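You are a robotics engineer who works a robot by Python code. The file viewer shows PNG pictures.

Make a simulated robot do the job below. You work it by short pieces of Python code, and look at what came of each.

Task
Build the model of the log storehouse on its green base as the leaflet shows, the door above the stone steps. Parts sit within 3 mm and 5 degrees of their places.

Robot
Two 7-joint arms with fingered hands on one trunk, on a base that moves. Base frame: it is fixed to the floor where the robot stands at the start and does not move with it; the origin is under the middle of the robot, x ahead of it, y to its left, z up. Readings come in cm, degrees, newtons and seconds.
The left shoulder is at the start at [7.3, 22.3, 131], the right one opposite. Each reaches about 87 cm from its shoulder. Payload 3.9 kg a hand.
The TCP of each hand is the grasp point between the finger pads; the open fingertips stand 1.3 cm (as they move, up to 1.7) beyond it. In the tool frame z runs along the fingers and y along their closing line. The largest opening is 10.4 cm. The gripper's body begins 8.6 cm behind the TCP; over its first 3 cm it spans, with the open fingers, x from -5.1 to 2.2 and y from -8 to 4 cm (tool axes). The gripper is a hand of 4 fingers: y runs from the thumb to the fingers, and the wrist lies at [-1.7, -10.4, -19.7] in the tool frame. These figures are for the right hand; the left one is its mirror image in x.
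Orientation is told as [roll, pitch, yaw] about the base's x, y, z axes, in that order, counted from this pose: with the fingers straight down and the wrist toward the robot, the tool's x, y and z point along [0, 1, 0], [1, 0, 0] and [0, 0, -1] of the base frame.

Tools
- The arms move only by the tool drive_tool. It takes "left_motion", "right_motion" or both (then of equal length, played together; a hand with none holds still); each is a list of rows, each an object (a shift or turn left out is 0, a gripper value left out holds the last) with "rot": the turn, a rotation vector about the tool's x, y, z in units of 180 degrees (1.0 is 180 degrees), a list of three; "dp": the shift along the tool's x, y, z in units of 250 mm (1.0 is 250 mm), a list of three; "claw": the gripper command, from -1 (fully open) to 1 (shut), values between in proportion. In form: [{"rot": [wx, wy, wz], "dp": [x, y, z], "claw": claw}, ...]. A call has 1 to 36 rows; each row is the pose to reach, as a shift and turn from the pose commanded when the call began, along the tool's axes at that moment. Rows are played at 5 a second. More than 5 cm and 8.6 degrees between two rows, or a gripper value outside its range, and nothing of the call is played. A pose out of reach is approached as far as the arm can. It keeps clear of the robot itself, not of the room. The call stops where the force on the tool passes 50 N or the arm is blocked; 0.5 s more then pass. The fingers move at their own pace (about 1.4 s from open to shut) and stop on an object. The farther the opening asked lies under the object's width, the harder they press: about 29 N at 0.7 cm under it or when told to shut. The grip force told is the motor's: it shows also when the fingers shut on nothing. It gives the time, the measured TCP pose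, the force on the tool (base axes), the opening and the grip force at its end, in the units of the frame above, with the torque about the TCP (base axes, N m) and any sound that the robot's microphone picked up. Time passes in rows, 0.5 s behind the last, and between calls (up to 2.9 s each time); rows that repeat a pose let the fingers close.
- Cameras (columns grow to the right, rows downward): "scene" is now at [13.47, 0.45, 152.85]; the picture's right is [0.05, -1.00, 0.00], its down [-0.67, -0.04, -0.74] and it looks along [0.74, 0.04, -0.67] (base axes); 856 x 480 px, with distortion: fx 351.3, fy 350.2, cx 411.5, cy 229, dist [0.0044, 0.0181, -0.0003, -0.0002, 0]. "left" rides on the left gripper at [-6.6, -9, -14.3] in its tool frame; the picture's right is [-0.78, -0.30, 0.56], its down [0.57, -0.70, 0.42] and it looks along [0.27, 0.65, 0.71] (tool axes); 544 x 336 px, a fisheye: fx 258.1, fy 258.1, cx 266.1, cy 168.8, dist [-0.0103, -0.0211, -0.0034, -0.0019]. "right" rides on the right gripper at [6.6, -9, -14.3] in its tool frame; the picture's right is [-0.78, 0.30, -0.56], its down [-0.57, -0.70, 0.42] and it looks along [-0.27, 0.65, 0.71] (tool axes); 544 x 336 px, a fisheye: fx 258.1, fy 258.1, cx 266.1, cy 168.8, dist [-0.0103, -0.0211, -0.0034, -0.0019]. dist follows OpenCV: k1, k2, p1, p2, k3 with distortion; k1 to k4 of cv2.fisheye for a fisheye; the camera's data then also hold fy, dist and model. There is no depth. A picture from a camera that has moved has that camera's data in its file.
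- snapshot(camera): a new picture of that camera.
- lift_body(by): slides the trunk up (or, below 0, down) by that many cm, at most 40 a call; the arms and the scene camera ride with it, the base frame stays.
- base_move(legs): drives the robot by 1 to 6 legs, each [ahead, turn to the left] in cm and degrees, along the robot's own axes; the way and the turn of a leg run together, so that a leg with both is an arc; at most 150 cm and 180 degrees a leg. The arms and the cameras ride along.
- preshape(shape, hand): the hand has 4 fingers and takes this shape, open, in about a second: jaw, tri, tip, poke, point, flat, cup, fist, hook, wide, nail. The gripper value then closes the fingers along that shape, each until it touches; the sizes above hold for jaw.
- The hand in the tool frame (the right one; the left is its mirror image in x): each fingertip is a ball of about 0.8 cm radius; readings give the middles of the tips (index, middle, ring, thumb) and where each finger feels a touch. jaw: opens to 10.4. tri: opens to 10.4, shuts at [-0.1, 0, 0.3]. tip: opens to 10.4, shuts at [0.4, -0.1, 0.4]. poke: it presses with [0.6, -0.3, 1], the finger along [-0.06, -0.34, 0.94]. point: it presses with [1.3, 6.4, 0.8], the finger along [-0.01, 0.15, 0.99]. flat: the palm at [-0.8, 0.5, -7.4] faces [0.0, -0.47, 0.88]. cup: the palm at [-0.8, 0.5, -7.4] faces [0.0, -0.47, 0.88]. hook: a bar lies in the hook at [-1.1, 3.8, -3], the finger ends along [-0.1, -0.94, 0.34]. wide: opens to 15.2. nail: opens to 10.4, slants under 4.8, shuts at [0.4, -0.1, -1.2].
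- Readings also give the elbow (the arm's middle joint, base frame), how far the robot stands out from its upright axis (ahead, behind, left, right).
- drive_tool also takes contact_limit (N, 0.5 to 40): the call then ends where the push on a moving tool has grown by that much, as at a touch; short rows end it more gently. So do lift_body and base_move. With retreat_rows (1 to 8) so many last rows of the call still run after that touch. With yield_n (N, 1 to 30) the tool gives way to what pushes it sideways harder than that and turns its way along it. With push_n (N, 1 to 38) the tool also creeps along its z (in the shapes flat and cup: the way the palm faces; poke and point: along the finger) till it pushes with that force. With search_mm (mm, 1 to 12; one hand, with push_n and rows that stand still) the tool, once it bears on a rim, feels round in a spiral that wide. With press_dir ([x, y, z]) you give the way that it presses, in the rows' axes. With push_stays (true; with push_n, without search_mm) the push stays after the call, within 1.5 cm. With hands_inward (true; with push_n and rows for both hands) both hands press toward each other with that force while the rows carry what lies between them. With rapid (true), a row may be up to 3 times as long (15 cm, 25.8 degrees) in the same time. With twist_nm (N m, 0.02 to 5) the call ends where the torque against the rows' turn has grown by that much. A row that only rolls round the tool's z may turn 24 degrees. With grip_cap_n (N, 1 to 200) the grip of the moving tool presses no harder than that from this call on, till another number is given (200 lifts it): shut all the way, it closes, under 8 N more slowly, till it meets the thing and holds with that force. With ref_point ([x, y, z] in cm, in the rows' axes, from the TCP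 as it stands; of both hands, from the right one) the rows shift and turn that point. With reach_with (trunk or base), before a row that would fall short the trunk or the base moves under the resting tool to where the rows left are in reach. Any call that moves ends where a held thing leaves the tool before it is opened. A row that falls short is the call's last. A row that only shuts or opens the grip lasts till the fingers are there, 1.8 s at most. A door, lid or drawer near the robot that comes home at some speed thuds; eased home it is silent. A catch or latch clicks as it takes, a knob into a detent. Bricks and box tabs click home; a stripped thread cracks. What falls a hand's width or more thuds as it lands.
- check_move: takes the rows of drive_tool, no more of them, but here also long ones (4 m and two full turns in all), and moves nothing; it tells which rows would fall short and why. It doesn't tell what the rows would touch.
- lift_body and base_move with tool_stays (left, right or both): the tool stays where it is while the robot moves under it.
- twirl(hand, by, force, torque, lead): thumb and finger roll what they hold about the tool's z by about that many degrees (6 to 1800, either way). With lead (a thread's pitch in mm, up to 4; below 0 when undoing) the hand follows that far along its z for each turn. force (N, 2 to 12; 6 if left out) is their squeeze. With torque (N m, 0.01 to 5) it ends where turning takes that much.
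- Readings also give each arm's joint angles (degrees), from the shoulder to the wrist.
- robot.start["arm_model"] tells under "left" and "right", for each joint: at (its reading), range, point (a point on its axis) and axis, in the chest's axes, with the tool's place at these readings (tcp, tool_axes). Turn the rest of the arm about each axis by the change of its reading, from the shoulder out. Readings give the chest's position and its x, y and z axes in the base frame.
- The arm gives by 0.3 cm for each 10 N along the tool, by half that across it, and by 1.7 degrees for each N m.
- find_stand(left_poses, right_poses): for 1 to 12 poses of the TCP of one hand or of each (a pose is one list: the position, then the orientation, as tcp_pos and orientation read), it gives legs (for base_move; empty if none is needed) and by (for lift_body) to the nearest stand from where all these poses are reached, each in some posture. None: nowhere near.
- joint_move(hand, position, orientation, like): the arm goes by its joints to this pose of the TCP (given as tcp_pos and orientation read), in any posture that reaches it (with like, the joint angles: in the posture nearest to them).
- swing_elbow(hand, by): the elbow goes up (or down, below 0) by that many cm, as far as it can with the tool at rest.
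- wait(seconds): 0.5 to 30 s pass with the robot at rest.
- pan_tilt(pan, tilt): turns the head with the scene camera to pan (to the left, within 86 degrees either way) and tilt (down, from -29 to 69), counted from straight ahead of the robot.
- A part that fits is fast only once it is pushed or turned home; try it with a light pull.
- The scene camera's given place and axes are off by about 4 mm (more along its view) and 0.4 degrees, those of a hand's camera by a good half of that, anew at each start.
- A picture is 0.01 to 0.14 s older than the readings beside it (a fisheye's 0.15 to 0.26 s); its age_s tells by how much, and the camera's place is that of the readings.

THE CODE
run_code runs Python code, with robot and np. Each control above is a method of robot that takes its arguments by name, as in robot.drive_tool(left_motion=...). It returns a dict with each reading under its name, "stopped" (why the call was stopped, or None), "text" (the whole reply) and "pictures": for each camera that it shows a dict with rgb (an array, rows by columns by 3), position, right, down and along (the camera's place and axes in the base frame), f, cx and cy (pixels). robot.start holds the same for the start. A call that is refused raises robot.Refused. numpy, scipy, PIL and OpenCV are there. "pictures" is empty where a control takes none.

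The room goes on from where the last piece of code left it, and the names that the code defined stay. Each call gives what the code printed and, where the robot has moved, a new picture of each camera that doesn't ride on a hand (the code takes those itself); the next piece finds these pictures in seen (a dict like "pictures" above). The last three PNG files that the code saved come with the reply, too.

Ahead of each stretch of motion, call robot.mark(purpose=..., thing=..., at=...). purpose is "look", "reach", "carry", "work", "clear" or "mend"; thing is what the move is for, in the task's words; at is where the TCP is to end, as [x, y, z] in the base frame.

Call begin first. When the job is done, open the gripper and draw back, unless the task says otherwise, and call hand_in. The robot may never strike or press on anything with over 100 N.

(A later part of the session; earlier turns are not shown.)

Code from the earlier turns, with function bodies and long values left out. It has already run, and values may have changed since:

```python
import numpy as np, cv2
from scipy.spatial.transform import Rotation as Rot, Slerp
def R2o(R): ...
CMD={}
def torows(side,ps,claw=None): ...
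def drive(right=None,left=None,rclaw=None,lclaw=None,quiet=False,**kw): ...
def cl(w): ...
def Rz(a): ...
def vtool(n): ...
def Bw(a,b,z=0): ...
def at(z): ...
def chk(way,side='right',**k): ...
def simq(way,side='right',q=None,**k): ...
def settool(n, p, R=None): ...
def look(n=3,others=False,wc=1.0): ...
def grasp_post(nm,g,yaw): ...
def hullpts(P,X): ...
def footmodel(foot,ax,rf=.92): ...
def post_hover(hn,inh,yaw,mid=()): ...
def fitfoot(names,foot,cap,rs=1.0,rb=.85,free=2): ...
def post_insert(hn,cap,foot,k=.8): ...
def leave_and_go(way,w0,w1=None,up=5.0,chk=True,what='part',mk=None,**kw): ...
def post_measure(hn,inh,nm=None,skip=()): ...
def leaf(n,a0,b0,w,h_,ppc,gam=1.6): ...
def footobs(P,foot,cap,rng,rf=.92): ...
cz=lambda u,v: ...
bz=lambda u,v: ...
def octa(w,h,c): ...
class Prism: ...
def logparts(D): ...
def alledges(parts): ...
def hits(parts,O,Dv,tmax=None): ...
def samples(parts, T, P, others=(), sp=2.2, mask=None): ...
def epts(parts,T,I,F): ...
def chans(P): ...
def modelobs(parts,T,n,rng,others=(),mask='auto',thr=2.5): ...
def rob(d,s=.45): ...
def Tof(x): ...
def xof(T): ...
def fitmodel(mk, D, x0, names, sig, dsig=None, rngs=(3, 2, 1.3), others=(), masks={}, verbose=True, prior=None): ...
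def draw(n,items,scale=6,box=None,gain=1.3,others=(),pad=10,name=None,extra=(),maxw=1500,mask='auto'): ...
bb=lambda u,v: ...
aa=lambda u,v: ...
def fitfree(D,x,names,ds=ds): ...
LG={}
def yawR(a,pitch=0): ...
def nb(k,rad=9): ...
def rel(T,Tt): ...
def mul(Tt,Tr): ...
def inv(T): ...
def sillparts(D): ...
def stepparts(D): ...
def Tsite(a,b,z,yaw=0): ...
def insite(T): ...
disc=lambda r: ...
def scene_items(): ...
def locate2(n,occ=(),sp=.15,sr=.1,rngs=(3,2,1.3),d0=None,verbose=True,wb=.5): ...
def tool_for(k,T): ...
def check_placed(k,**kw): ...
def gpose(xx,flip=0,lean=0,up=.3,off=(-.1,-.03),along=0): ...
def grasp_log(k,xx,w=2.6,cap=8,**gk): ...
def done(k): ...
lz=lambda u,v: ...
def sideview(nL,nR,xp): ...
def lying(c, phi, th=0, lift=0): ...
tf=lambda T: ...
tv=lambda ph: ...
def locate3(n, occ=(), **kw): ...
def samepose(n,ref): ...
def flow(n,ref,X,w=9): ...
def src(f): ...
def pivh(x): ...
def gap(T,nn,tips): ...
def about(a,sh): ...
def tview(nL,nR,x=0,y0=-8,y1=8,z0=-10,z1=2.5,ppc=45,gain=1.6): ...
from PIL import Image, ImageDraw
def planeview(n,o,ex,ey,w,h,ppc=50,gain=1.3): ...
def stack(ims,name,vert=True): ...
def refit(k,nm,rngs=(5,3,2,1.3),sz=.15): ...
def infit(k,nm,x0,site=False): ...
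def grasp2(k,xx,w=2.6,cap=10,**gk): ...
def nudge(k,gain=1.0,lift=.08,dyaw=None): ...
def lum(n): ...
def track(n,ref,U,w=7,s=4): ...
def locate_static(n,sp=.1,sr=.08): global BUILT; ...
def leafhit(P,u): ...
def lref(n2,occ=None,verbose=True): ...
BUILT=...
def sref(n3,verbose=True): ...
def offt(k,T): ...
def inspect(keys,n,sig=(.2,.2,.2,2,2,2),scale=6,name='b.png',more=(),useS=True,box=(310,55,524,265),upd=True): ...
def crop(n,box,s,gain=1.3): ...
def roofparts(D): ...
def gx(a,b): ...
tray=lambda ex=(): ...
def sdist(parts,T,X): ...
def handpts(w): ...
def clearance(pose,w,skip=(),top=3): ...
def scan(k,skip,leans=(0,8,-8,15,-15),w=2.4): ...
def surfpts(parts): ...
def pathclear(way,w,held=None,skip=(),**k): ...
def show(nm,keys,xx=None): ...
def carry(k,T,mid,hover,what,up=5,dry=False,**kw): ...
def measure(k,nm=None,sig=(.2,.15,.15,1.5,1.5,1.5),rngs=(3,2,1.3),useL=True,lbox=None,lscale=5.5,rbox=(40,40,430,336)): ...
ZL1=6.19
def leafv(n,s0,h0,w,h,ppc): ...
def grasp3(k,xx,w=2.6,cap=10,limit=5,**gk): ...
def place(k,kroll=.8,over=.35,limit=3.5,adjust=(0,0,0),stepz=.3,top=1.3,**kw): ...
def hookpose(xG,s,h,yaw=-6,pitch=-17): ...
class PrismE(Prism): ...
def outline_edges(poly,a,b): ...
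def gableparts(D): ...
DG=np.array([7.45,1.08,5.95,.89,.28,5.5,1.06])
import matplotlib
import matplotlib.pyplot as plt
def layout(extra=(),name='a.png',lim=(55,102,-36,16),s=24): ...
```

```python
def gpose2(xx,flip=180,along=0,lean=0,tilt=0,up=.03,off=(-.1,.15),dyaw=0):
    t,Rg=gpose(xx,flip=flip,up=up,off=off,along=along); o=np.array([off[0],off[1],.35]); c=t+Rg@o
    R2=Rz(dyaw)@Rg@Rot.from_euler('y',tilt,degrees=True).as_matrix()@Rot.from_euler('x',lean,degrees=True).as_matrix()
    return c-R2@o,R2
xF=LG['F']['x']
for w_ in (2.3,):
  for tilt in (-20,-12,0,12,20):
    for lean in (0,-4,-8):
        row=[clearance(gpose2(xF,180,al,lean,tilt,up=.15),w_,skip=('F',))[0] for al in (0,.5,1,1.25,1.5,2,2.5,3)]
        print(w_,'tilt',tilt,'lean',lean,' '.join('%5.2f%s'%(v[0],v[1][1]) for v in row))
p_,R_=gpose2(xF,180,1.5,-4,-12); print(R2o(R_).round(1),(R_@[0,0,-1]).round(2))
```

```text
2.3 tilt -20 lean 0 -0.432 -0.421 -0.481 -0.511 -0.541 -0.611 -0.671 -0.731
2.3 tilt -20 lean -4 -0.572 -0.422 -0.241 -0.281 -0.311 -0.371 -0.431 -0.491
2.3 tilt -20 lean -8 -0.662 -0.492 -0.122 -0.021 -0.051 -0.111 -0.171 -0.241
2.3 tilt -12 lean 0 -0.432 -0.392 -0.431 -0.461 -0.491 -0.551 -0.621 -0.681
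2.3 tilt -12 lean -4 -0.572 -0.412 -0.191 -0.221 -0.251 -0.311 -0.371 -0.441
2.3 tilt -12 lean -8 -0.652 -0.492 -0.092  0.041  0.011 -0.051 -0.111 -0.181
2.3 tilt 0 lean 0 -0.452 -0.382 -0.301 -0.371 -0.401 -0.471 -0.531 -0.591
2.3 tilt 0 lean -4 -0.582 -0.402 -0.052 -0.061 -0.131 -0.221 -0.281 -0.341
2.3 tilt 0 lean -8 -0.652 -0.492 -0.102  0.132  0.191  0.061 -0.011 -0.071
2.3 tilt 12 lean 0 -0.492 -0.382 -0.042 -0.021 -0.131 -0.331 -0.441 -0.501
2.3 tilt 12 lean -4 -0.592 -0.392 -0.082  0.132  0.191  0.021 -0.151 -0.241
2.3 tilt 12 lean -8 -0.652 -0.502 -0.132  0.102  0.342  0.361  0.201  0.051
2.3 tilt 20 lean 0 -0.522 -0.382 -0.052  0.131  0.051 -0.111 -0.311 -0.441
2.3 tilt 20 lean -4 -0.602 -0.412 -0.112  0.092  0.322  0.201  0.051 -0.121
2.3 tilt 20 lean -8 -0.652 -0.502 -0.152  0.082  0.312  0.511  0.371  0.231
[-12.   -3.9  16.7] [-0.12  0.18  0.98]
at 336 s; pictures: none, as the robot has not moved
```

```python
xK=LG['K']['x']
for tilt in (0,10,20):
    for lean in (0,5,10,14):
        row=[clearance(gpose2(xK,180,al,lean,tilt,up=.15,off=(-.1,-.1)),2.5,skip=('K',))[0] for al in (-7.5,-6,-5,-4,-3,-2,-1,0,1,2,3)]
        print('tilt',tilt,'lean',lean,' '.join('%5.2f'%(v[0]) for v in row))
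p_,R_=gpose2(xK,180,-3,10,10); print(R2o(R_).round(1),(R_@[0,0,-1]).round(2))
for nm_,c,r_ in handpts(2.5):
    if nm_=='thumb': print(c.round(2),round(r_,2),end='; ')
```

```text
tilt 0 lean 0  0.28 -0.12 -0.40 -0.68 -0.95 -1.05 -1.16 -1.20 -1.07 -0.94 -0.81
tilt 0 lean 5  0.51  0.11 -0.11 -0.32 -0.52 -0.69 -0.89 -0.82 -0.75 -0.68 -0.61
tilt 0 lean 10  0.70  0.37  0.22  0.07 -0.10 -0.26 -0.43 -0.42 -0.40 -0.39 -0.38
tilt 0 lean 14  0.86  0.59  0.43  0.31  0.19  0.07 -0.02 -0.06 -0.10 -0.14 -0.17
tilt 10 lean 0  0.37 -0.06 -0.30 -0.49 -0.72 -0.99 -1.16 -1.31 -1.22 -1.10 -0.98
tilt 10 lean 5  0.58  0.20  0.04 -0.18 -0.39 -0.59 -0.77 -0.90 -0.84 -0.77 -0.71
tilt 10 lean 10  0.78  0.46  0.27  0.12 -0.02 -0.15 -0.28 -0.43 -0.42 -0.41 -0.38
tilt 10 lean 14  0.90  0.65  0.48  0.39  0.28  0.17  0.06 -0.03 -0.06 -0.10 -0.15
tilt 20 lean 0  0.44  0.01 -0.18 -0.40 -0.67 -0.88 -1.01 -1.28 -1.35 -1.24 -1.13
tilt 20 lean 5  0.63  0.30  0.07 -0.12 -0.29 -0.43 -0.62 -0.83 -0.97 -0.85 -0.80
tilt 20 lean 10  0.81  0.52  0.33  0.21  0.08 -0.07 -0.22 -0.35 -0.44 -0.44 -0.42
tilt 20 lean 14  0.93  0.71  0.55  0.43  0.33  0.23  0.14  0.05 -0.05 -0.09 -0.14
[ 10.2   9.8 -76.4] [-0.13 -0.2   0.97]
[ 0.   -2.07  0.3 ] 0.8; [ 0.   -2.24 -0.14] 0.82; [ 0.   -2.41 -0.58] 0.84; [ 0.   -2.58 -1.02] 0.86; [ 0.   -2.75 -1.46] 0.88; [ 0.   -2.92 -1.9 ] 0.9; [ 0.   -2.92 -1.9 ] 0.9; [ 0.   -3.08 -2.56] 0.95; [ 0.   -3.23 -3.22] 1.0; [ 0.   -3.39 -3.88] 1.05; [ 0.   -3.54 -4.54] 1.1; [ 0.  -3.7 -5.2] 1.15; [ 0.  -3.7 -5.2] 1.15; [ 0.   -3.66 -5.96] 1.22; [ 0.   -3.62 -6.72] 1.29; [ 0.   -3.58 -7.48] 1.36; [ 0.   -3.54 -8.24] 1.43; [ 0.  -3.5 -9. ] 1.5;
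at 336 s; pictures: none, as the robot has not moved
```

```python
tk,Rk=gpose2(xK,180,-7.2,5,0,up=.05,off=(-.1,-.05)); print(tk.round(2),R2o(Rk).round(1),clearance((tk,Rk),2.5,skip=('K',)))
p,R=CMD['right']
way=[(np.array([66,22,106.]),yawR(-8)),(np.array([64,-17,102.5]),yawR(-68,3)),(tk+[0,0,7],Rk),(tk+[0,0,4.0],Rk)]
full=[(p+[0,0,5],R)]+way
pathclear(full,2.6,skip=('H',),rnd=3); print(chk(full+[(tk,Rk)],rnd=3))
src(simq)
eyK=Tof(xK)[1][:,1]; xK2=xK.copy(); xK2[:3]-=eyK*3.0
tc,Rc=gpose2(xK2,180,0,0,0); print(clearance((tc,Rc),2.6,skip=('K',)))
tend=Bw(0,-5.5,13.3)
more=[(tk,Rk),(tk-eyK*3,Rk),(tc,Rc),(tc+[0,0,9],Rc),(np.array([72,-8,104]),yawR(-20)),(np.array([66,14,107]),yawR(50)),(tend+[0,0,3],yawR(105.5)),(tend,yawR(105.5))]
q_=simq(full+more); 
```

```text
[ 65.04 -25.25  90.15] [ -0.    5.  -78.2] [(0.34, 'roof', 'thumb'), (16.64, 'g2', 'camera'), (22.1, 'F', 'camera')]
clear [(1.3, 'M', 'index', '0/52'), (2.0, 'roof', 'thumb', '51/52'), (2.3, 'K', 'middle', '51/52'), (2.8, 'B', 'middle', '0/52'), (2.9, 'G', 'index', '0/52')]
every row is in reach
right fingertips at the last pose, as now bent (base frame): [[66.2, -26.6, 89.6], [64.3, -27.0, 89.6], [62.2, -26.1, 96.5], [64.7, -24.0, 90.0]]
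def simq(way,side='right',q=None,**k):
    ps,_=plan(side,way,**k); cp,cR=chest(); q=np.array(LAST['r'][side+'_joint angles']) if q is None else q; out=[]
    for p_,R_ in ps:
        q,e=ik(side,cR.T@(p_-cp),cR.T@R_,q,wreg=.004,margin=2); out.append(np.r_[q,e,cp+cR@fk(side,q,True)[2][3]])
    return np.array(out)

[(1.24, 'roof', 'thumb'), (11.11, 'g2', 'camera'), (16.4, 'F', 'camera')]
at 336 s; pictures: scene
```

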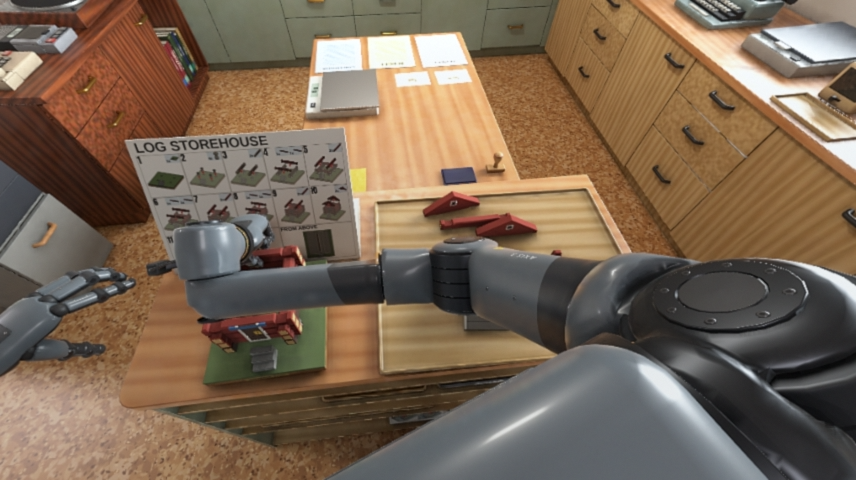

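```python
np.set_printoptions(linewidth=200,suppress=True)
print(q_[::3].round(0)); print([j['range'] for j in robot.start['arm_model']['right']['joints']] if 'joints' in robot.start['arm_model']['right'] else robot.start['arm_model']['right'].keys())
print(chk(full+more,rnd=3))
```

```text
[[  45.    6.  -63.   78.    3.  -90.   87.    0.   55.    2.  119.]
 [  35.   16.  -57.  100.   -0. -106.   91.    0.   56.   -5.  117.]
 [  12.   12.  -43.  114.  -22. -113.   83.    0.   47.  -12.  111.]
 [  -8.    9.  -31.  125.  -35. -113.   82.    0.   38.  -16.  110.]
 [ -22.   10.  -18.  133.  -34. -112.   87.    0.   32.  -21.  111.]
 [ -31.    7.    1.  133.  -25. -106.   91.    0.   28.  -22.  113.]
 [ -32.    6.    9.  117.  -19.  -91.   97.    0.   27.  -22.  113.]
 [ -20.   13.   12.  110.  -19.  -98.   95.    0.   35.  -23.  112.]
 [ -23.   16.    6.  123.  -19. -100.   84.    0.   34.  -25.  112.]
 [ -24.   21.   -3.  131.  -17.  -95.   74.    0.   35.  -26.  113.]
 [ -23.   26.  -11.  135.  -12.  -90.   62.    0.   37.  -28.  114.]
 [ -19.   31.  -18.  138.   -6.  -85.   51.    0.   39.  -28.  114.]
 [ -11.   35.  -24.  138.    5.  -81.   38.    0.   44.  -27.  114.]
 [   1.   36.  -30.  134.   18.  -78.   24.    0.   49.  -24.  115.]
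 [  15.   32.  -37.  126.   32.  -76.    9.    0.   54.  -18.  115.]
 [  30.   25.  -42.  111.   48.  -74.  -10.    0.   57.  -11.  117.]]
dict_keys(['at', 'range', 'point', 'axis', 'slides', 'tcp', 'tool_axes'])
every row is in reach
right fingertips at the last pose, as now bent (base frame): [[58.1, 34.3, 103.3], [59.9, 34.8, 103.3], [62.3, 33.5, 110.1], [59.8, 31.8, 103.4]]
at 336 s; pictures: scene
```

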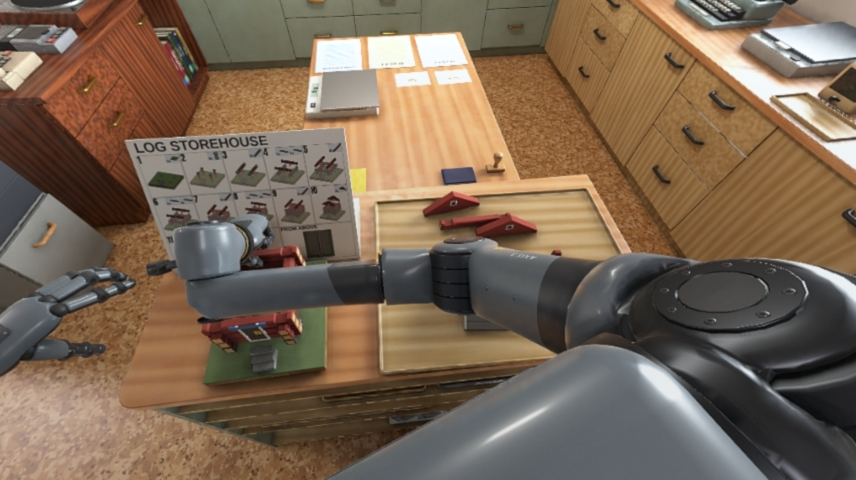

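```python
print(np.round(robot.start['arm_model']['right']['range']))
way=[(np.array([69,20,106.]),yawR(6)),(np.array([69,-16,102.5]),yawR(-58,3)),(tk+[0,0,7],Rk),(tk+[0,0,4.0],Rk)]
full=[(p+[0,0,5],R)]+way
pathclear(full,2.6,skip=('H',),rnd=3); print(simq(full)[::3].round(0))
r=leave_and_go(way,2.6,2.5,what='short log',mk=('long log',tk.round(1)),rnd=3)
n=look(others=True,n=6); xx=refit('K',n); xr_=refit('roof',n,sz=.1); print(xr_.round(2))
draw(n,[(LG['K']['parts'],Tof(xx)),(LG['roof']['parts'],Tof(xr_))],2.6,box=(0,0,544,336),name='a.png',gain=1.3)
inspect(['B','G','E','H'],n)
```

```text
[[ -66.  170.]
 [ -23.  147.]
 [-147.  147.]
 [   2.  144.]
 [-164.  164.]
 [-115.  115.]
 [-172.  172.]]
clear [(1.3, 'M', 'index', '0/52'), (2.0, 'roof', 'thumb', '51/52'), (2.3, 'K', 'middle', '51/52'), (2.8, 'B', 'middle', '0/52'), (2.9, 'G', 'index', '0/52')]
[[  45.    6.  -63.   78.    3.  -90.   87.    0.   55.    2.  119.]
 [  36.   19.  -57.  101.    2. -100.   85.    0.   57.   -7.  117.]
 [  22.   34.  -49.  120.    2. -102.   85.    0.   56.  -17.  116.]
 [   4.   41.  -39.  130.   -2. -109.   96.    0.   51.  -25.  116.]
 [ -15.   44.  -23.  135.   -2. -110.  104.    0.   44.  -31.  117.]
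 [ -31.   39.   -5.  134.    1. -107.  110.    0.   37.  -34.  119.]
 [ -40.   32.   -0.  126.    1.  -98.  118.    0.   31.  -34.  119.]]
t 342.3 stop None | right [65.18, -25.28, 94.14] [0.1, 5.2, -78.1] F [0.0, -0.8, -0.5] T [0.01, 0.03, -0.02] w 2.42 f 0.0
   q [-39.9, 34.6, -1.2, 125.0, 2.0, -96.8, 120.1] elbow [31.81, -34.22, 119.74] tips [[0.93, 2.12, 0.35], [-1.13, 2.15, 0.34], [-2.97, -0.77, -5.37], [-0.01, -2.15, 0.39]] chest z 138.83
   > right joints allow a turn about the tool's z of: [50.0, -80.0]
   meas-cmd [ 0.14 -0.03 -0.01] [ 0.22 -0.06  0.09]
R105 tool [ 65.09 -25.32  94.16] [  0.15   5.16 -78.01]  vs cmd [ 0.05 -0.07  0.  ] [ 0.18 -0.11  0.18]
fit [ 71.96 -24.14  89.61   0.21  -0.01  11.79] sd [0.02 0.01 0.03 0.25 0.26 0.11]  n [428] rms 0.47
fit [ 69.12 -10.96  88.48   0.51   0.1   97.22] sd [0.01 0.01 0.03 0.06 0.14 0.06]  n [187] rms 0.34
[ 69.12 -10.96  88.48   0.51   0.1   97.22]
B off (a,b,z, angles) [-0.08  0.05  0.06 -0.58 -0.32  0.03]
G off (a,b,z, angles) [ 0.07  0.02  0.02  0.15 -0.1   0.04]
E off (a,b,z, angles) [-0.03 -0.03  0.04  1.35 -0.17  0.54]
H off (a,b,z, angles) [-0.07  0.17  0.08 -2.15  0.19 -0.01]
at 342 s; pictures: scene, a.png, b.png
```

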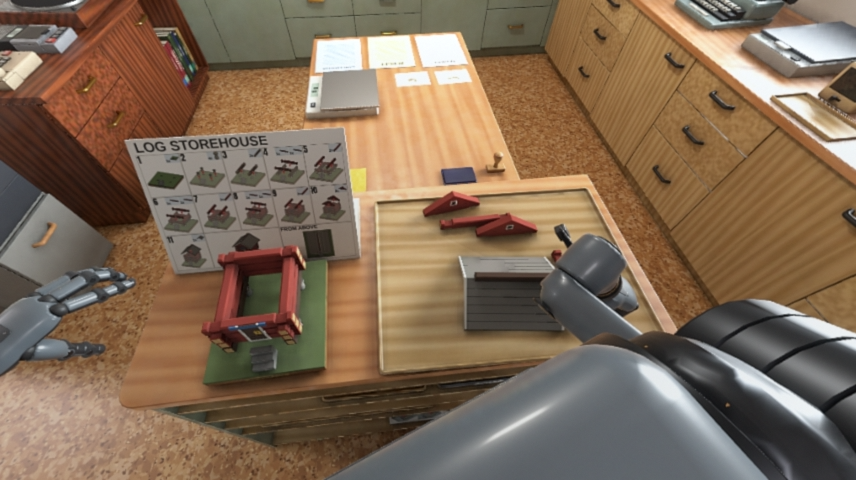

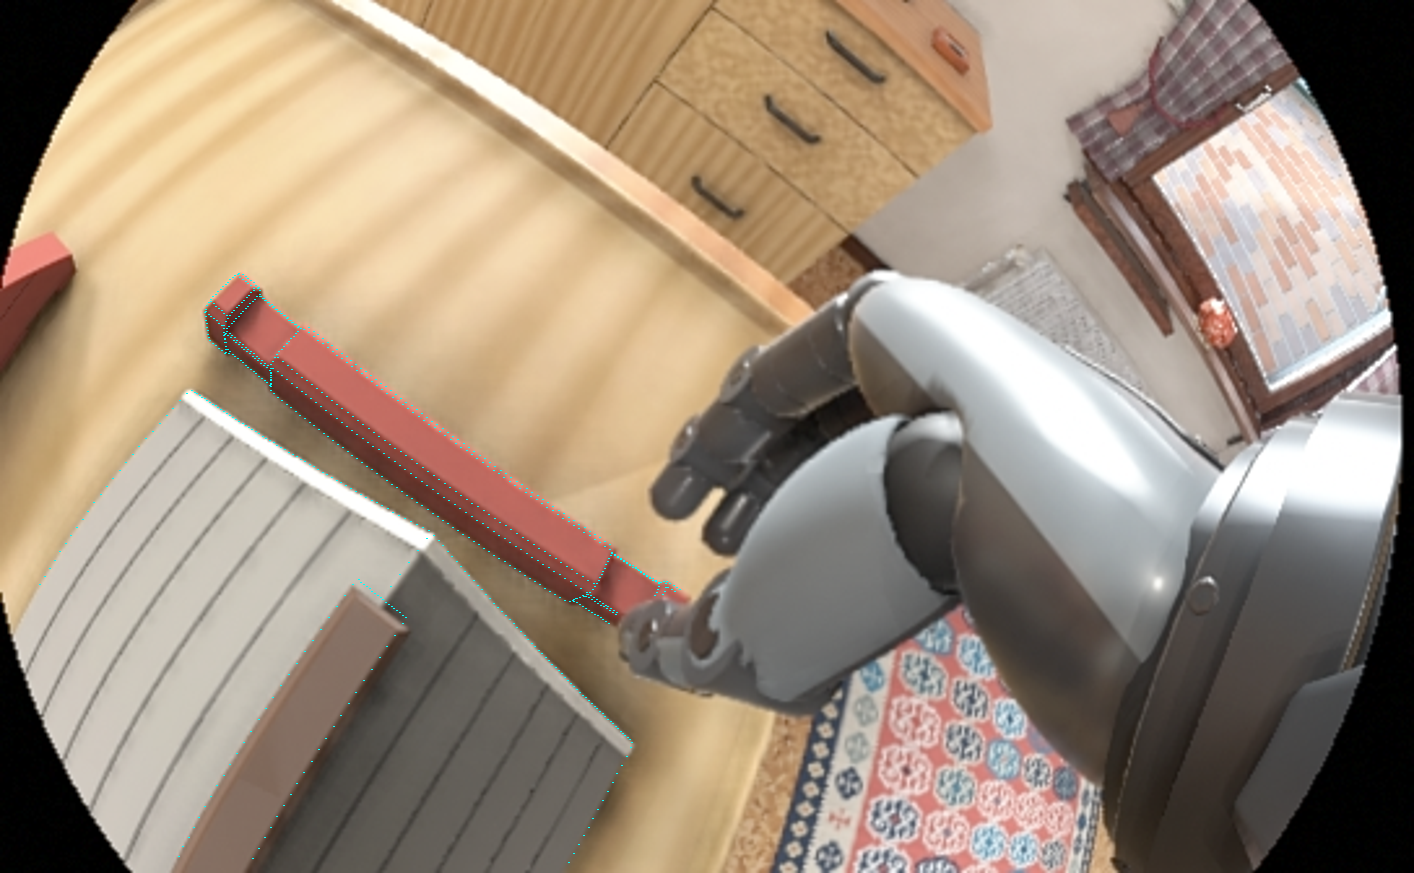

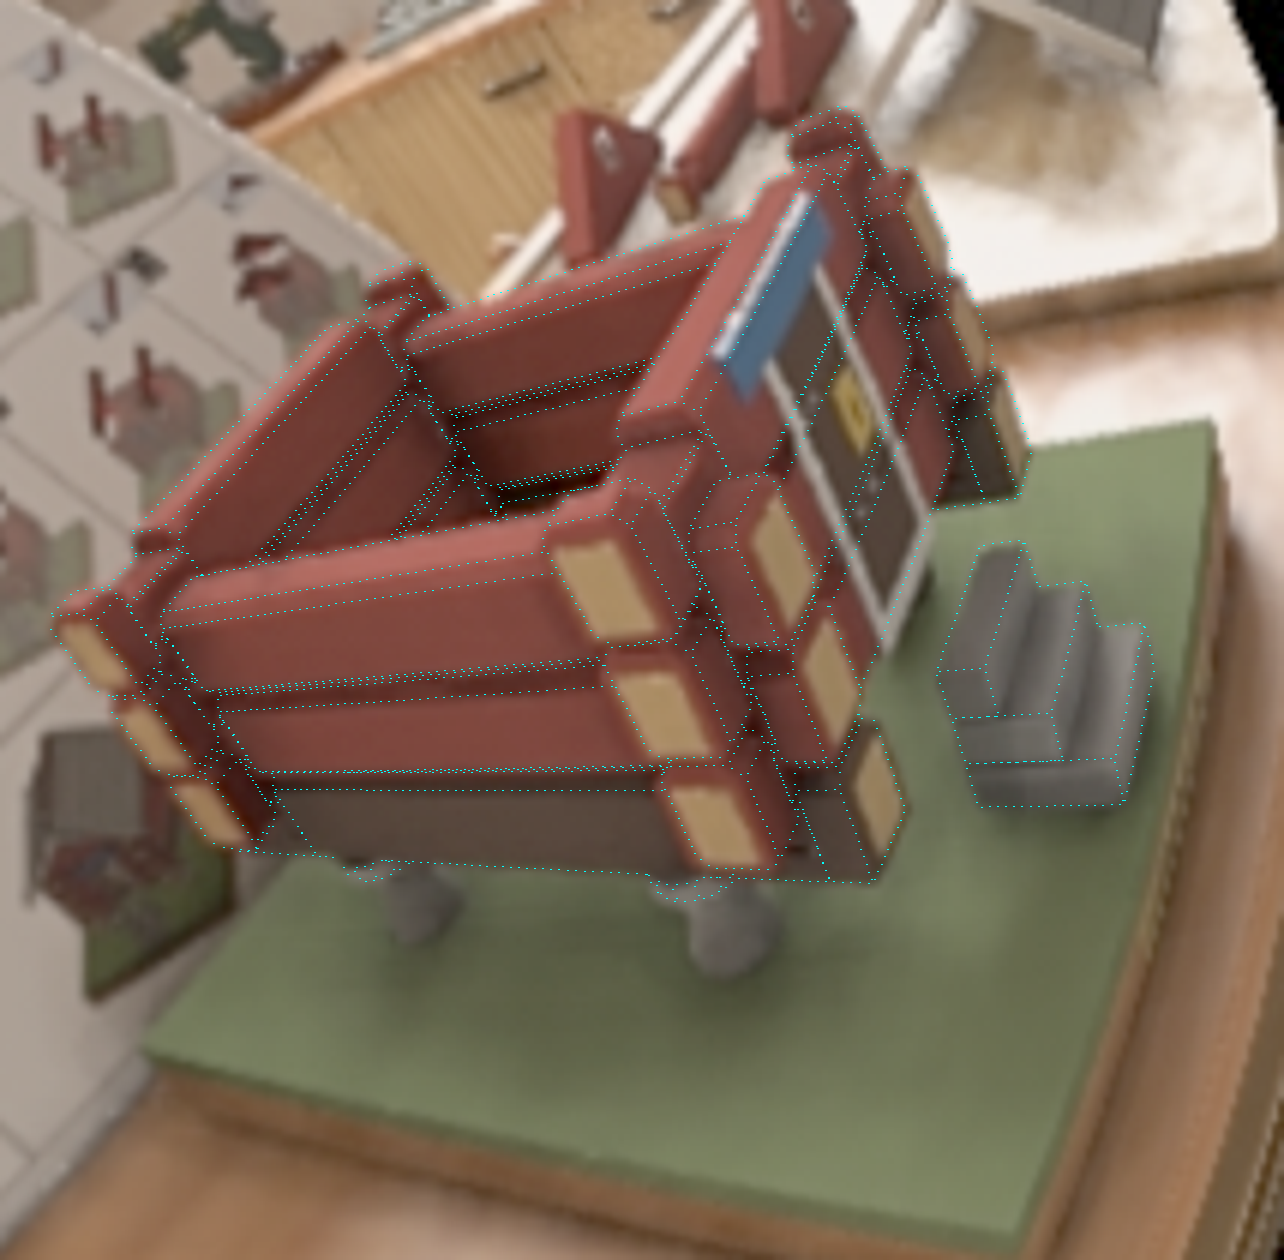

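```python
RROOF=n
xx[3:5]=0; LG['K']['x']=xx.copy(); LG['roof']['x']=xr_.copy(); LG['roof']['x'][3:5]=0
tk,Rk=gpose2(xx,180,-7.1,5,0,up=.08,off=(-.1,0.0)); print(tk.round(2),clearance((tk,Rk),2.5,skip=('K',)))
ps=[(tk+[0,0,z],Rk) for z in (2.6,1.3,.4,0)]
r=drive(right=ps+[ps[-1]]*3,rclaw=[cl(2.5)]*4+[1,1,1],grip_cap_n=8,contact_limit=4)
n=look(others=False,n=5); infit('K',n,xx)
```

```text
[ 65.12 -25.6   90.04] [(0.54, 'roof', 'thumb'), (16.6, 'g2', 'camera'), (22.04, 'F', 'camera')]
t 346.0 stop None | right [65.0, -25.51, 90.07] [0.1, 4.9, -78.4] F [0.6, 0.2, 0.7] T [0.03, -0.05, 0.01] w 1.28 f 8.3
   q [-38.1, 33.8, -4.6, 117.8, -0.1, -91.7, 122.3] elbow [31.97, -33.67, 119.1] tips [[0.86, 1.69, 0.4], [-1.11, 1.58, 0.41], [-3.06, -0.63, -6.06], [0.01, -1.36, 0.26]] chest z 138.89
   > left_mean force: [-0.02, 0.1, -0.12]
   > right_mean force: [0.11, -0.02, 0.71]
   > right_touch: [[0.94, 0.98, 0.34], [-1.1, 1.03, 0.43], -, [0.02, -0.79, 0.33]]
   > right joints allow a turn about the tool's z of: [40.0, -360.0]
   meas-cmd [-0.12  0.09  0.03] [-0.08 -0.12 -0.2 ]
R106 tool [ 65.07 -25.54  90.07] [  0.12   4.86 -78.39]  vs cmd [-0.05  0.06  0.03] [-0.11 -0.14 -0.19]
spread [0.4  0.28 0.47 2.55 0.36 3.09]
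fit [ 71.96 -24.37  89.64   5.12   0.42  11.86] sd [0.02 0.02 0.03 0.25 0.35 0.18]  n [421] rms 0.46
in hand [6.99 0.27 0.42] [-179.7   -0.6   -0.2]
at 346 s; pictures: scene, a.png
```

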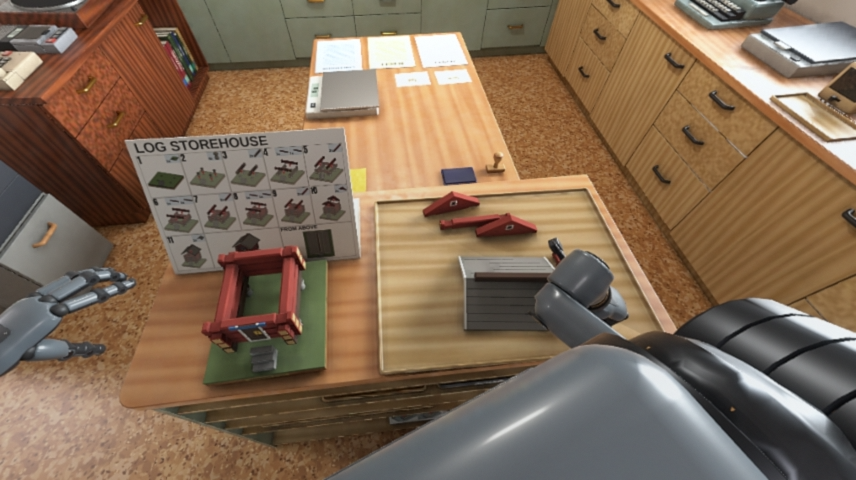

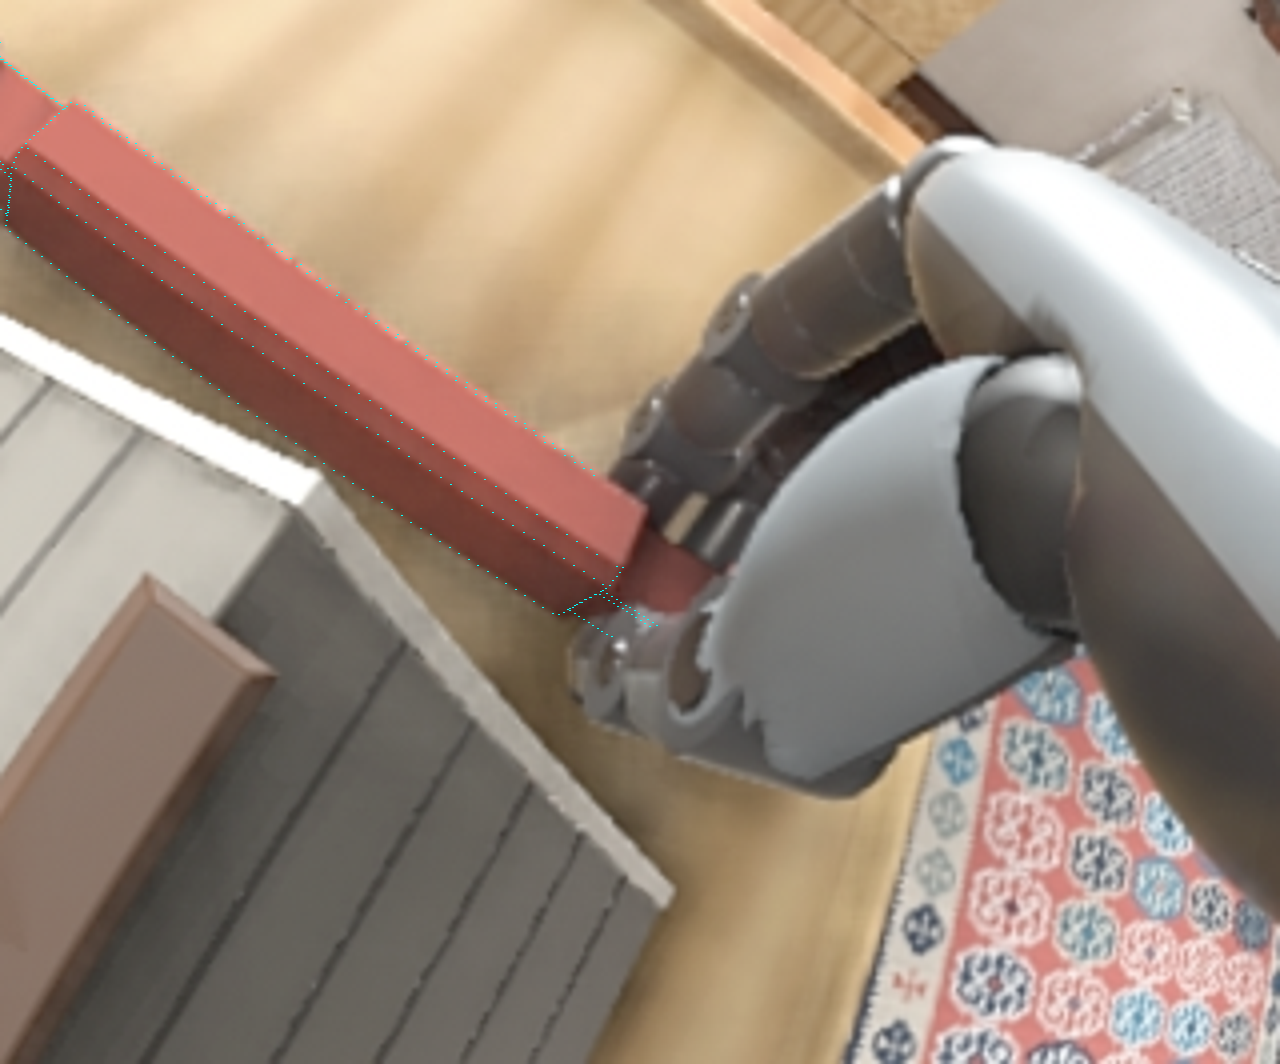

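```python
p,R=CMD['right']; eyK=Tof(xx)[1][:,1]
xk2=xx.copy(); xk2[:3]+=-eyK*3.1; xk2[2]=89.63
pe,Re=tool_for('K',Tof(xk2)); print(pe-p,R2o(Re).round(1))
robot.mark(purpose='work',thing='long log',at=pe.round(1).tolist())
from scipy.spatial.transform import Slerp
def interp(a,b,fs,dz=None):
    sl=Slerp([0,1],Rot.from_matrix([a[1],b[1]])); return [(a[0]+(b[0]-a[0])*f+[0,0,0 if dz is None else dz[i]],sl(f).as_matrix()) for i,f in enumerate(fs)]
ps=interp((p,R),(pe,Re),(.15,.45,.8,1,1,1),dz=(.08,.12,.08,0,0,0))
r=drive(right=ps,rclaw=[1,1,1,1,1,cl(2.7)],contact_limit=4)
n=look(others=False,n=5); LG['K']['x']=xk2; x_=refit('K',n); print(rel(Tof(x_),vtool(n))[0].round(2))
draw(n,[(LG['K']['parts'],Tof(x_)),(LG['roof']['parts'],Tof(LG['roof']['x']))],2.6,box=(0,0,544,336),name='a.png',gain=1.3)
```

```text
[ 0.62557457 -2.76623033 -0.08376216] [  0.6  -0.3 -78.4]
t 348.7 stop None | right [65.81, -28.32, 89.85] [0.2, 0.0, -78.3] F [0.4, 0.4, -0.1] T [0.01, 0.0, 0.01] w 2.59 f 0.0
   q [-38.1, 35.0, -4.5, 114.7, -3.0, -91.0, 122.7] elbow [32.28, -33.87, 119.38] tips [[0.85, 2.04, 0.45], [-1.17, 2.16, 0.43], [-3.05, -0.75, -5.49], [-0.01, -2.22, 0.3]] chest z 138.89
   > left_mean force: [0.04, 0.21, -0.03]
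   > right_mean force: [-0.13, 0.39, 0.6]
   > right joints allow a turn about the tool's z of: [40.0, -360.0]
   meas-cmd [ 0.12 -0.   -0.13] [0.18 0.4  0.11]
R107 tool [ 65.73 -28.29  89.86] [  0.14   0.   -78.35]  vs cmd [ 0.05  0.03 -0.11] [0.17 0.46 0.07]
fit [ 72.71 -27.05  89.56   0.48  -0.03  12.85] sd [0.03 0.02 0.04 0.22 0.24 0.15]  n [411] rms 0.48
[7.08 0.17 0.36]
at 349 s; pictures: scene, a.png
```

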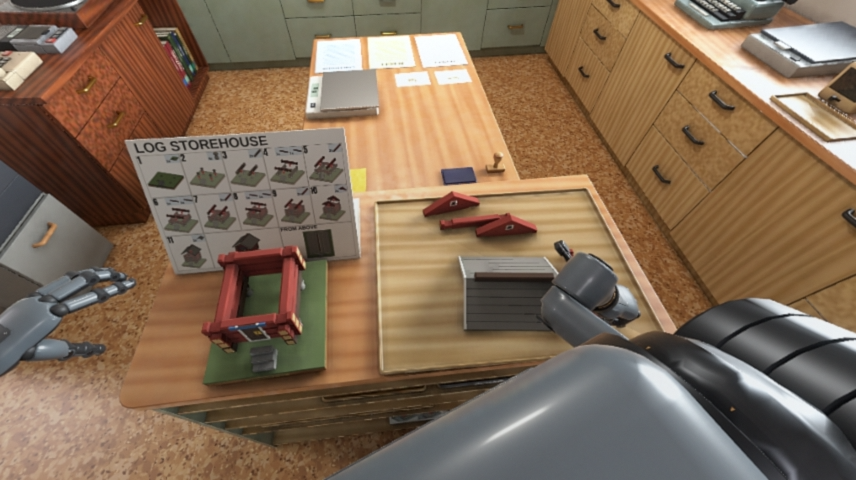

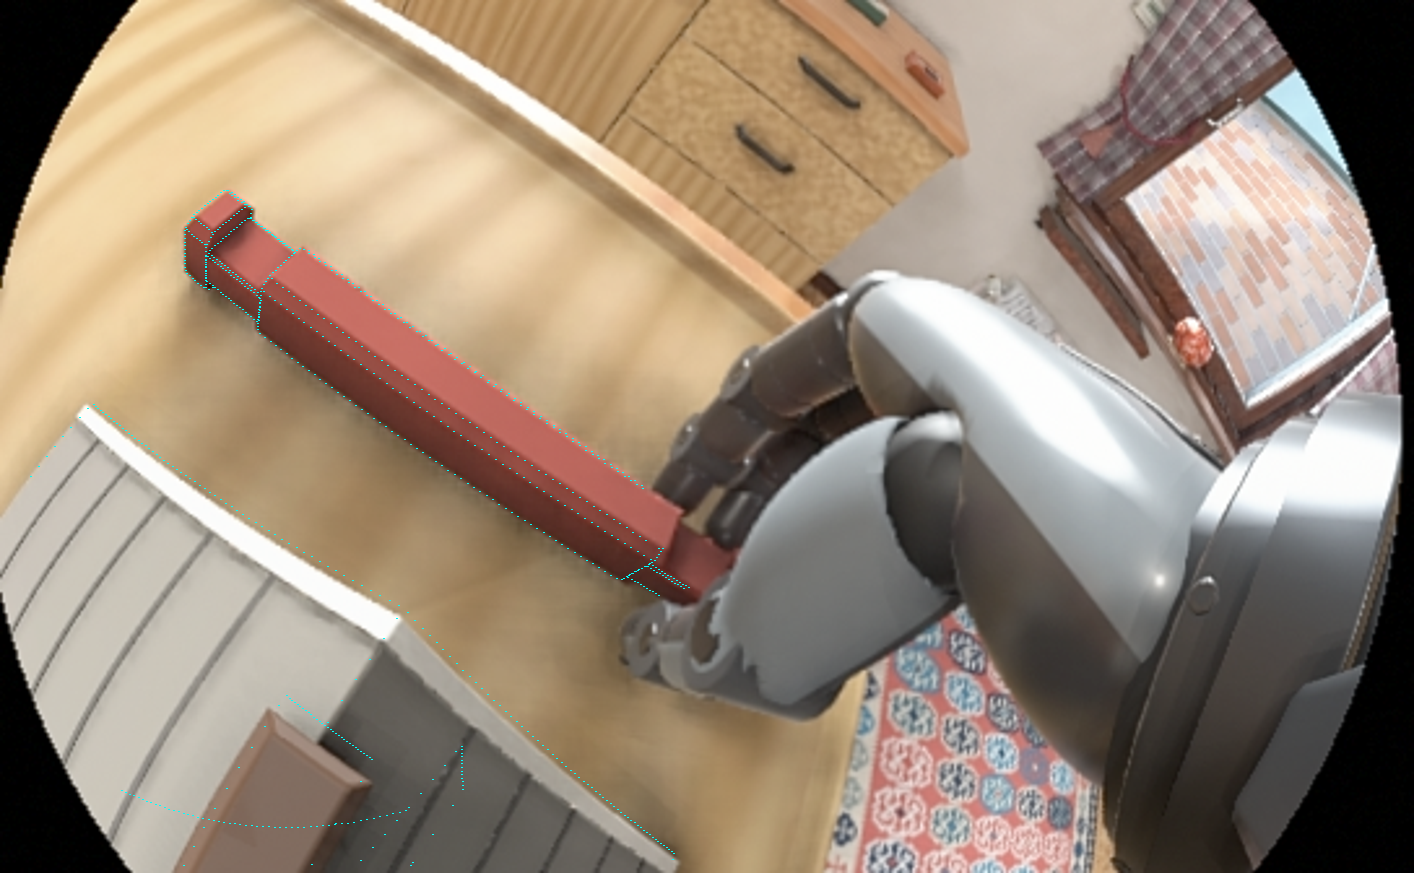

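```python
x_[3:5]=0; x_[2]=89.6; x_[5]=12.5; LG['K']['x']=x_.copy(); CMD['right']=vtool(n)
tc,Rc=gpose2(x_,180,0,0,0,up=.04,off=(-.1,.1)); print(tc.round(2),clearance((tc,Rc),2.9,skip=('K',)))
robot.mark(purpose='reach',thing='long log',at=tc.round(1).tolist())
ps=interp(CMD['right'],(tc,Rc),(.1,.35,.68,.92,1,1,1,1),dz=(.15,.35,.35,.15,0,0,0,0))
r=drive(right=ps,rclaw=[cl(3.0)]*5+[1,1,1],grip_cap_n=10,contact_limit=5)
n=look(others=False,n=5); infit('K',n,x_)
for yw in (0,180):
    Tt=Tsite(0,-5.45,ZL1+4.8,yw); pt,Rt=tool_for('K',Tt); print(yw,pt,R2o(Rt))
```

```text
[ 72.79 -26.93  89.99] [(1.5, 'roof', 'thumb'), (11.13, 'g2', 'camera'), (16.36, 'F', 'camera')]
t 353.5 stop None | right [72.84, -27.04, 89.9] [0.1, 0.0, -77.9] F [-0.2, -1.6, 0.4] T [-0.01, 0.0, 0.0] w 1.13 f 10.2
   q [-25.6, 37.1, -4.2, 105.3, 1.0, -93.0, 119.2] elbow [38.58, -32.27, 117.2] tips [[0.78, 1.42, 0.45], [-1.07, 1.44, 0.56], [-3.06, -0.71, -5.87], [0.0, -1.64, 0.29]] chest z 138.94
   > left_mean force: [0.14, 0.17, -0.32]
   > right_mean force: [0.11, 0.03, 0.26]
   > right_touch: [[0.77, 0.91, 0.39], [-1.05, 0.82, 0.47], -, [-0.01, -0.89, 0.25]]
   > right joints allow a turn about the tool's z of: [40.0, -360.0]
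   meas-cmd [ 0.05 -0.11 -0.09] [ 0.02 -0.1  -0.4 ]
R108 tool [ 72.7  -27.09  90.01] [  0.11   0.06 -77.88]  vs cmd [-0.09 -0.17  0.02] [ 0.08 -0.09 -0.38]
spread [0.02 0.08 0.04 6.16 0.07 4.65]
fit [ 72.8  -27.16  89.59   1.74   1.17   9.33] sd [0.01 0.02 0.03 0.34 0.2  0.13]  n [315] rms 0.46
in hand [-0.02  0.15  0.37] [-178.3   -1.3    2.8]
0 [ 59.19300333  33.37332642 101.73893133] [  1.19139484  -1.73711963 -71.70614416]
180 [ 59.27180425  33.06636671 101.73893133] [  1.19139484  -1.73711963 108.29385584]
at 353 s; pictures: scene, a.png
```

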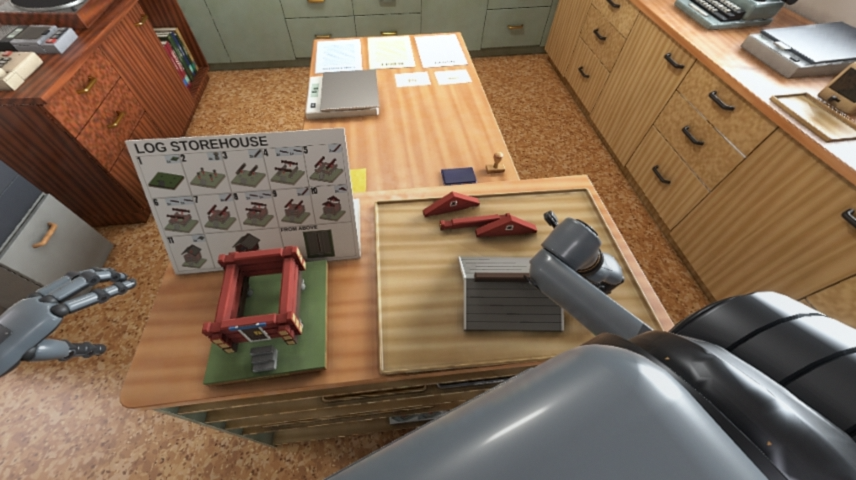

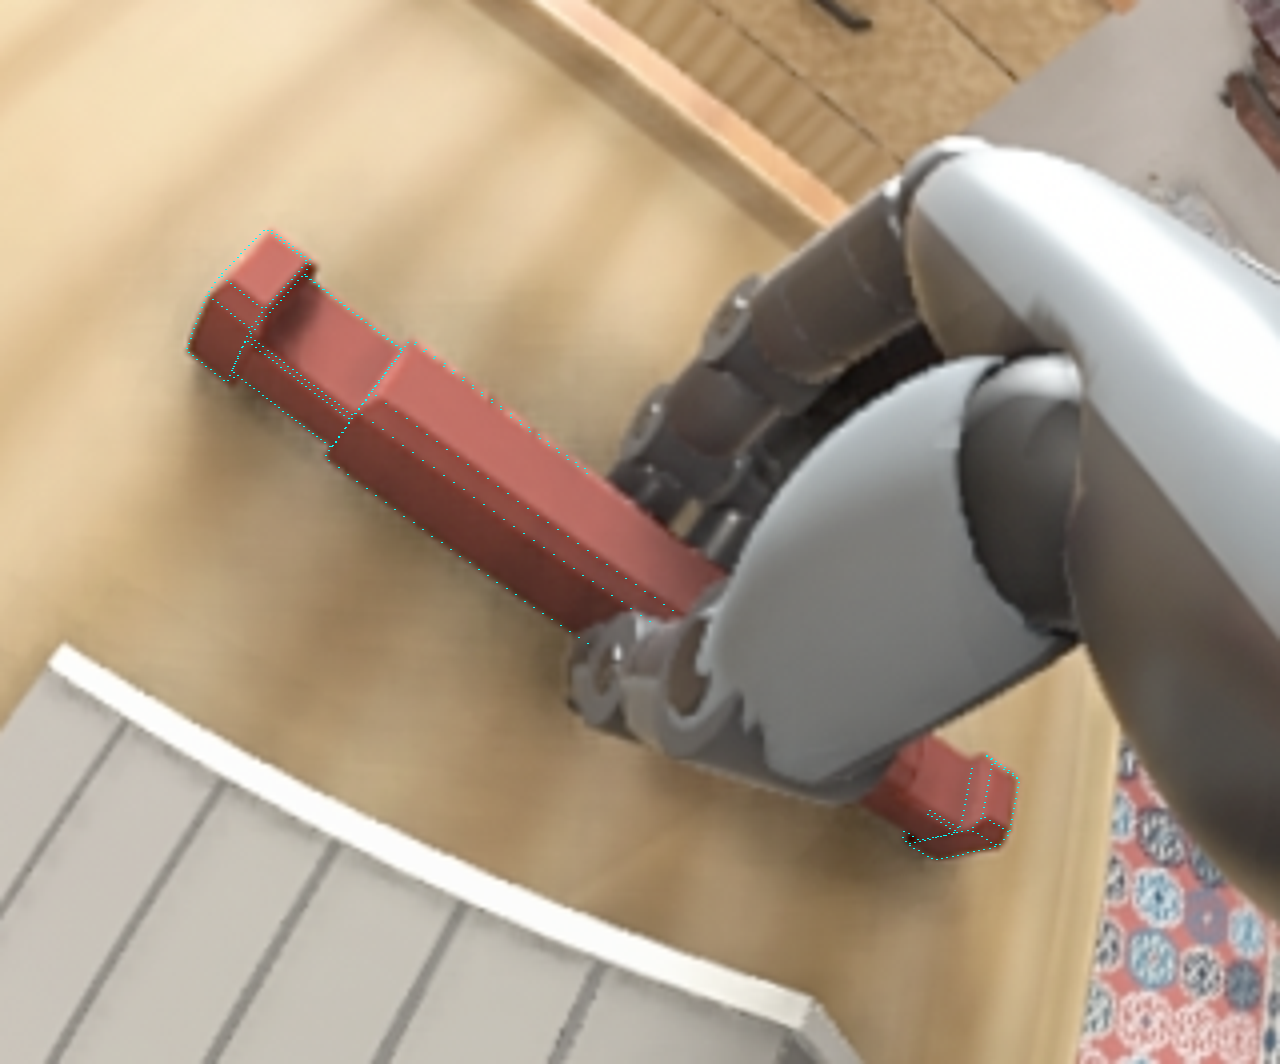

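```python
Tt=Tsite(0,-5.44,ZL1+4.8,180.4)
mid=[(np.array([73,-15,103.]),yawR(-40)),(np.array([71,5,106]),yawR(22)),(np.array([64,23,107.5]),yawR(82))]
w_=carry('K',Tt,mid,1.9,'long log',up=9,dry=True,step=4.4,astep=8.2); print(simq(w_)[::3].round(0))
```

```text
clear [(0.9, 'H', 'held', '51/52'), (1.0, 'E', 'held', '51/52'), (1.8, 'roof', 'thumb', '0/52'), (1.9, 'B', 'held', '51/52'), (3.2, 'J', 'held', '51/52')]
right hand would fall short: row 25 (row 25: joint 6, 7 at its end (1 is at the shoulder); short by 1.9 cm and 203.0 degrees; another posture of the arm reaches the last pose; with reach_with the robot looks for a place from which the rows are in reach)
right fingertips at the last pose, as now bent (base frame): [[57.6, 34.1, 103.1], [59.4, 34.7, 102.9], [62.1, 33.2, 109.2], [59.4, 31.5, 103.1]]
Traceback (most recent call last):
  File "code204", line 4, in <module>
    w_=carry('K',Tt,mid,1.9,'long log',up=9,dry=True,step=4.4,astep=8.2); print(simq(w_)[::3].round(0))
  File "code125", line 9, in carry
    if 'every row is in reach' not in t: print(t); raise Exception('check')
                                                   ^^^^^^^^^^^^^^^^^^^^^^^^
Exception: check
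at 353 s; pictures: scene
```

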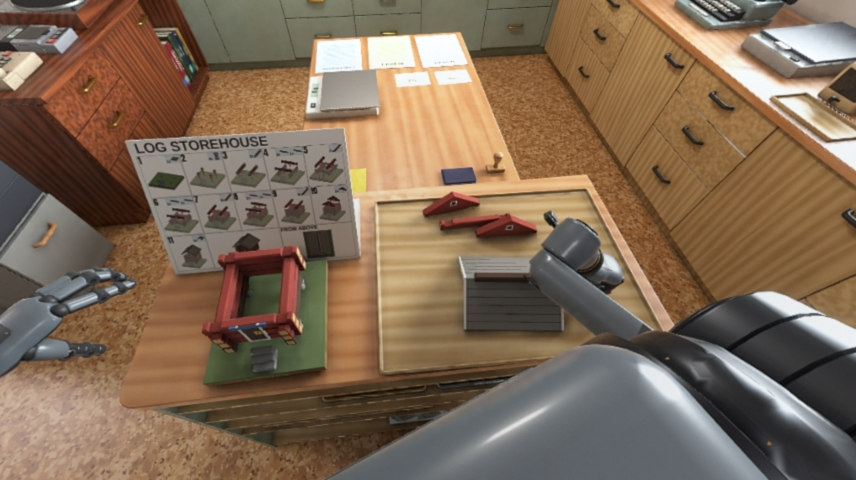

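```python
_torows0=torows
def torows(side,ps,*a,**k):
    rows=_torows0(side,ps,*a,**k); prev=np.zeros(3)
    for r_ in rows:
        v=np.array(r_['rot'],float); m=np.linalg.norm(v)
        if m>.5:
            v2=v/m*(m-2)
            if np.linalg.norm(v2-prev)<np.linalg.norm(v-prev): v=v2; r_['rot']=[float(u) for u in v]
        prev=v
    return rows
w_=carry('K',Tt,mid,1.9,'long log',up=9,dry=True,step=4.4,astep=8.2); print(simq(w_)[::3].round(0))
```

```text
clear [(0.9, 'H', 'held', '51/52'), (1.0, 'E', 'held', '51/52'), (1.8, 'roof', 'thumb', '0/52'), (1.9, 'B', 'held', '51/52'), (3.2, 'J', 'held', '51/52')]
29 rows
[[ -26.   38.   -3.  108.    2.  -95.  118.    0.   38.  -33.  118.]
 [ -29.   42.    0.  124.    4. -103.  110.    0.   39.  -34.  119.]
 [ -28.   48.   -6.  132.    3.  -97.  101.    0.   40.  -36.  121.]
 [ -24.   53.  -13.  136.    3.  -90.   91.    0.   43.  -36.  122.]
 [ -17.   58.  -20.  138.    6.  -82.   79.    0.   47.  -35.  123.]
 [  -7.   60.  -27.  138.   13.  -75.   64.    0.   51.  -33.  123.]
 [   5.   59.  -35.  136.   22.  -68.   49.    0.   54.  -30.  123.]
 [  18.   56.  -42.  132.   35.  -64.   30.    0.   58.  -26.  123.]
 [  32.   47.  -49.  122.   50.  -61.    9.    0.   61.  -19.  123.]
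 [  41.   36.  -55.  107.   62.  -59.  -10.    0.   62.  -12.  122.]]
at 353 s; pictures: scene
```

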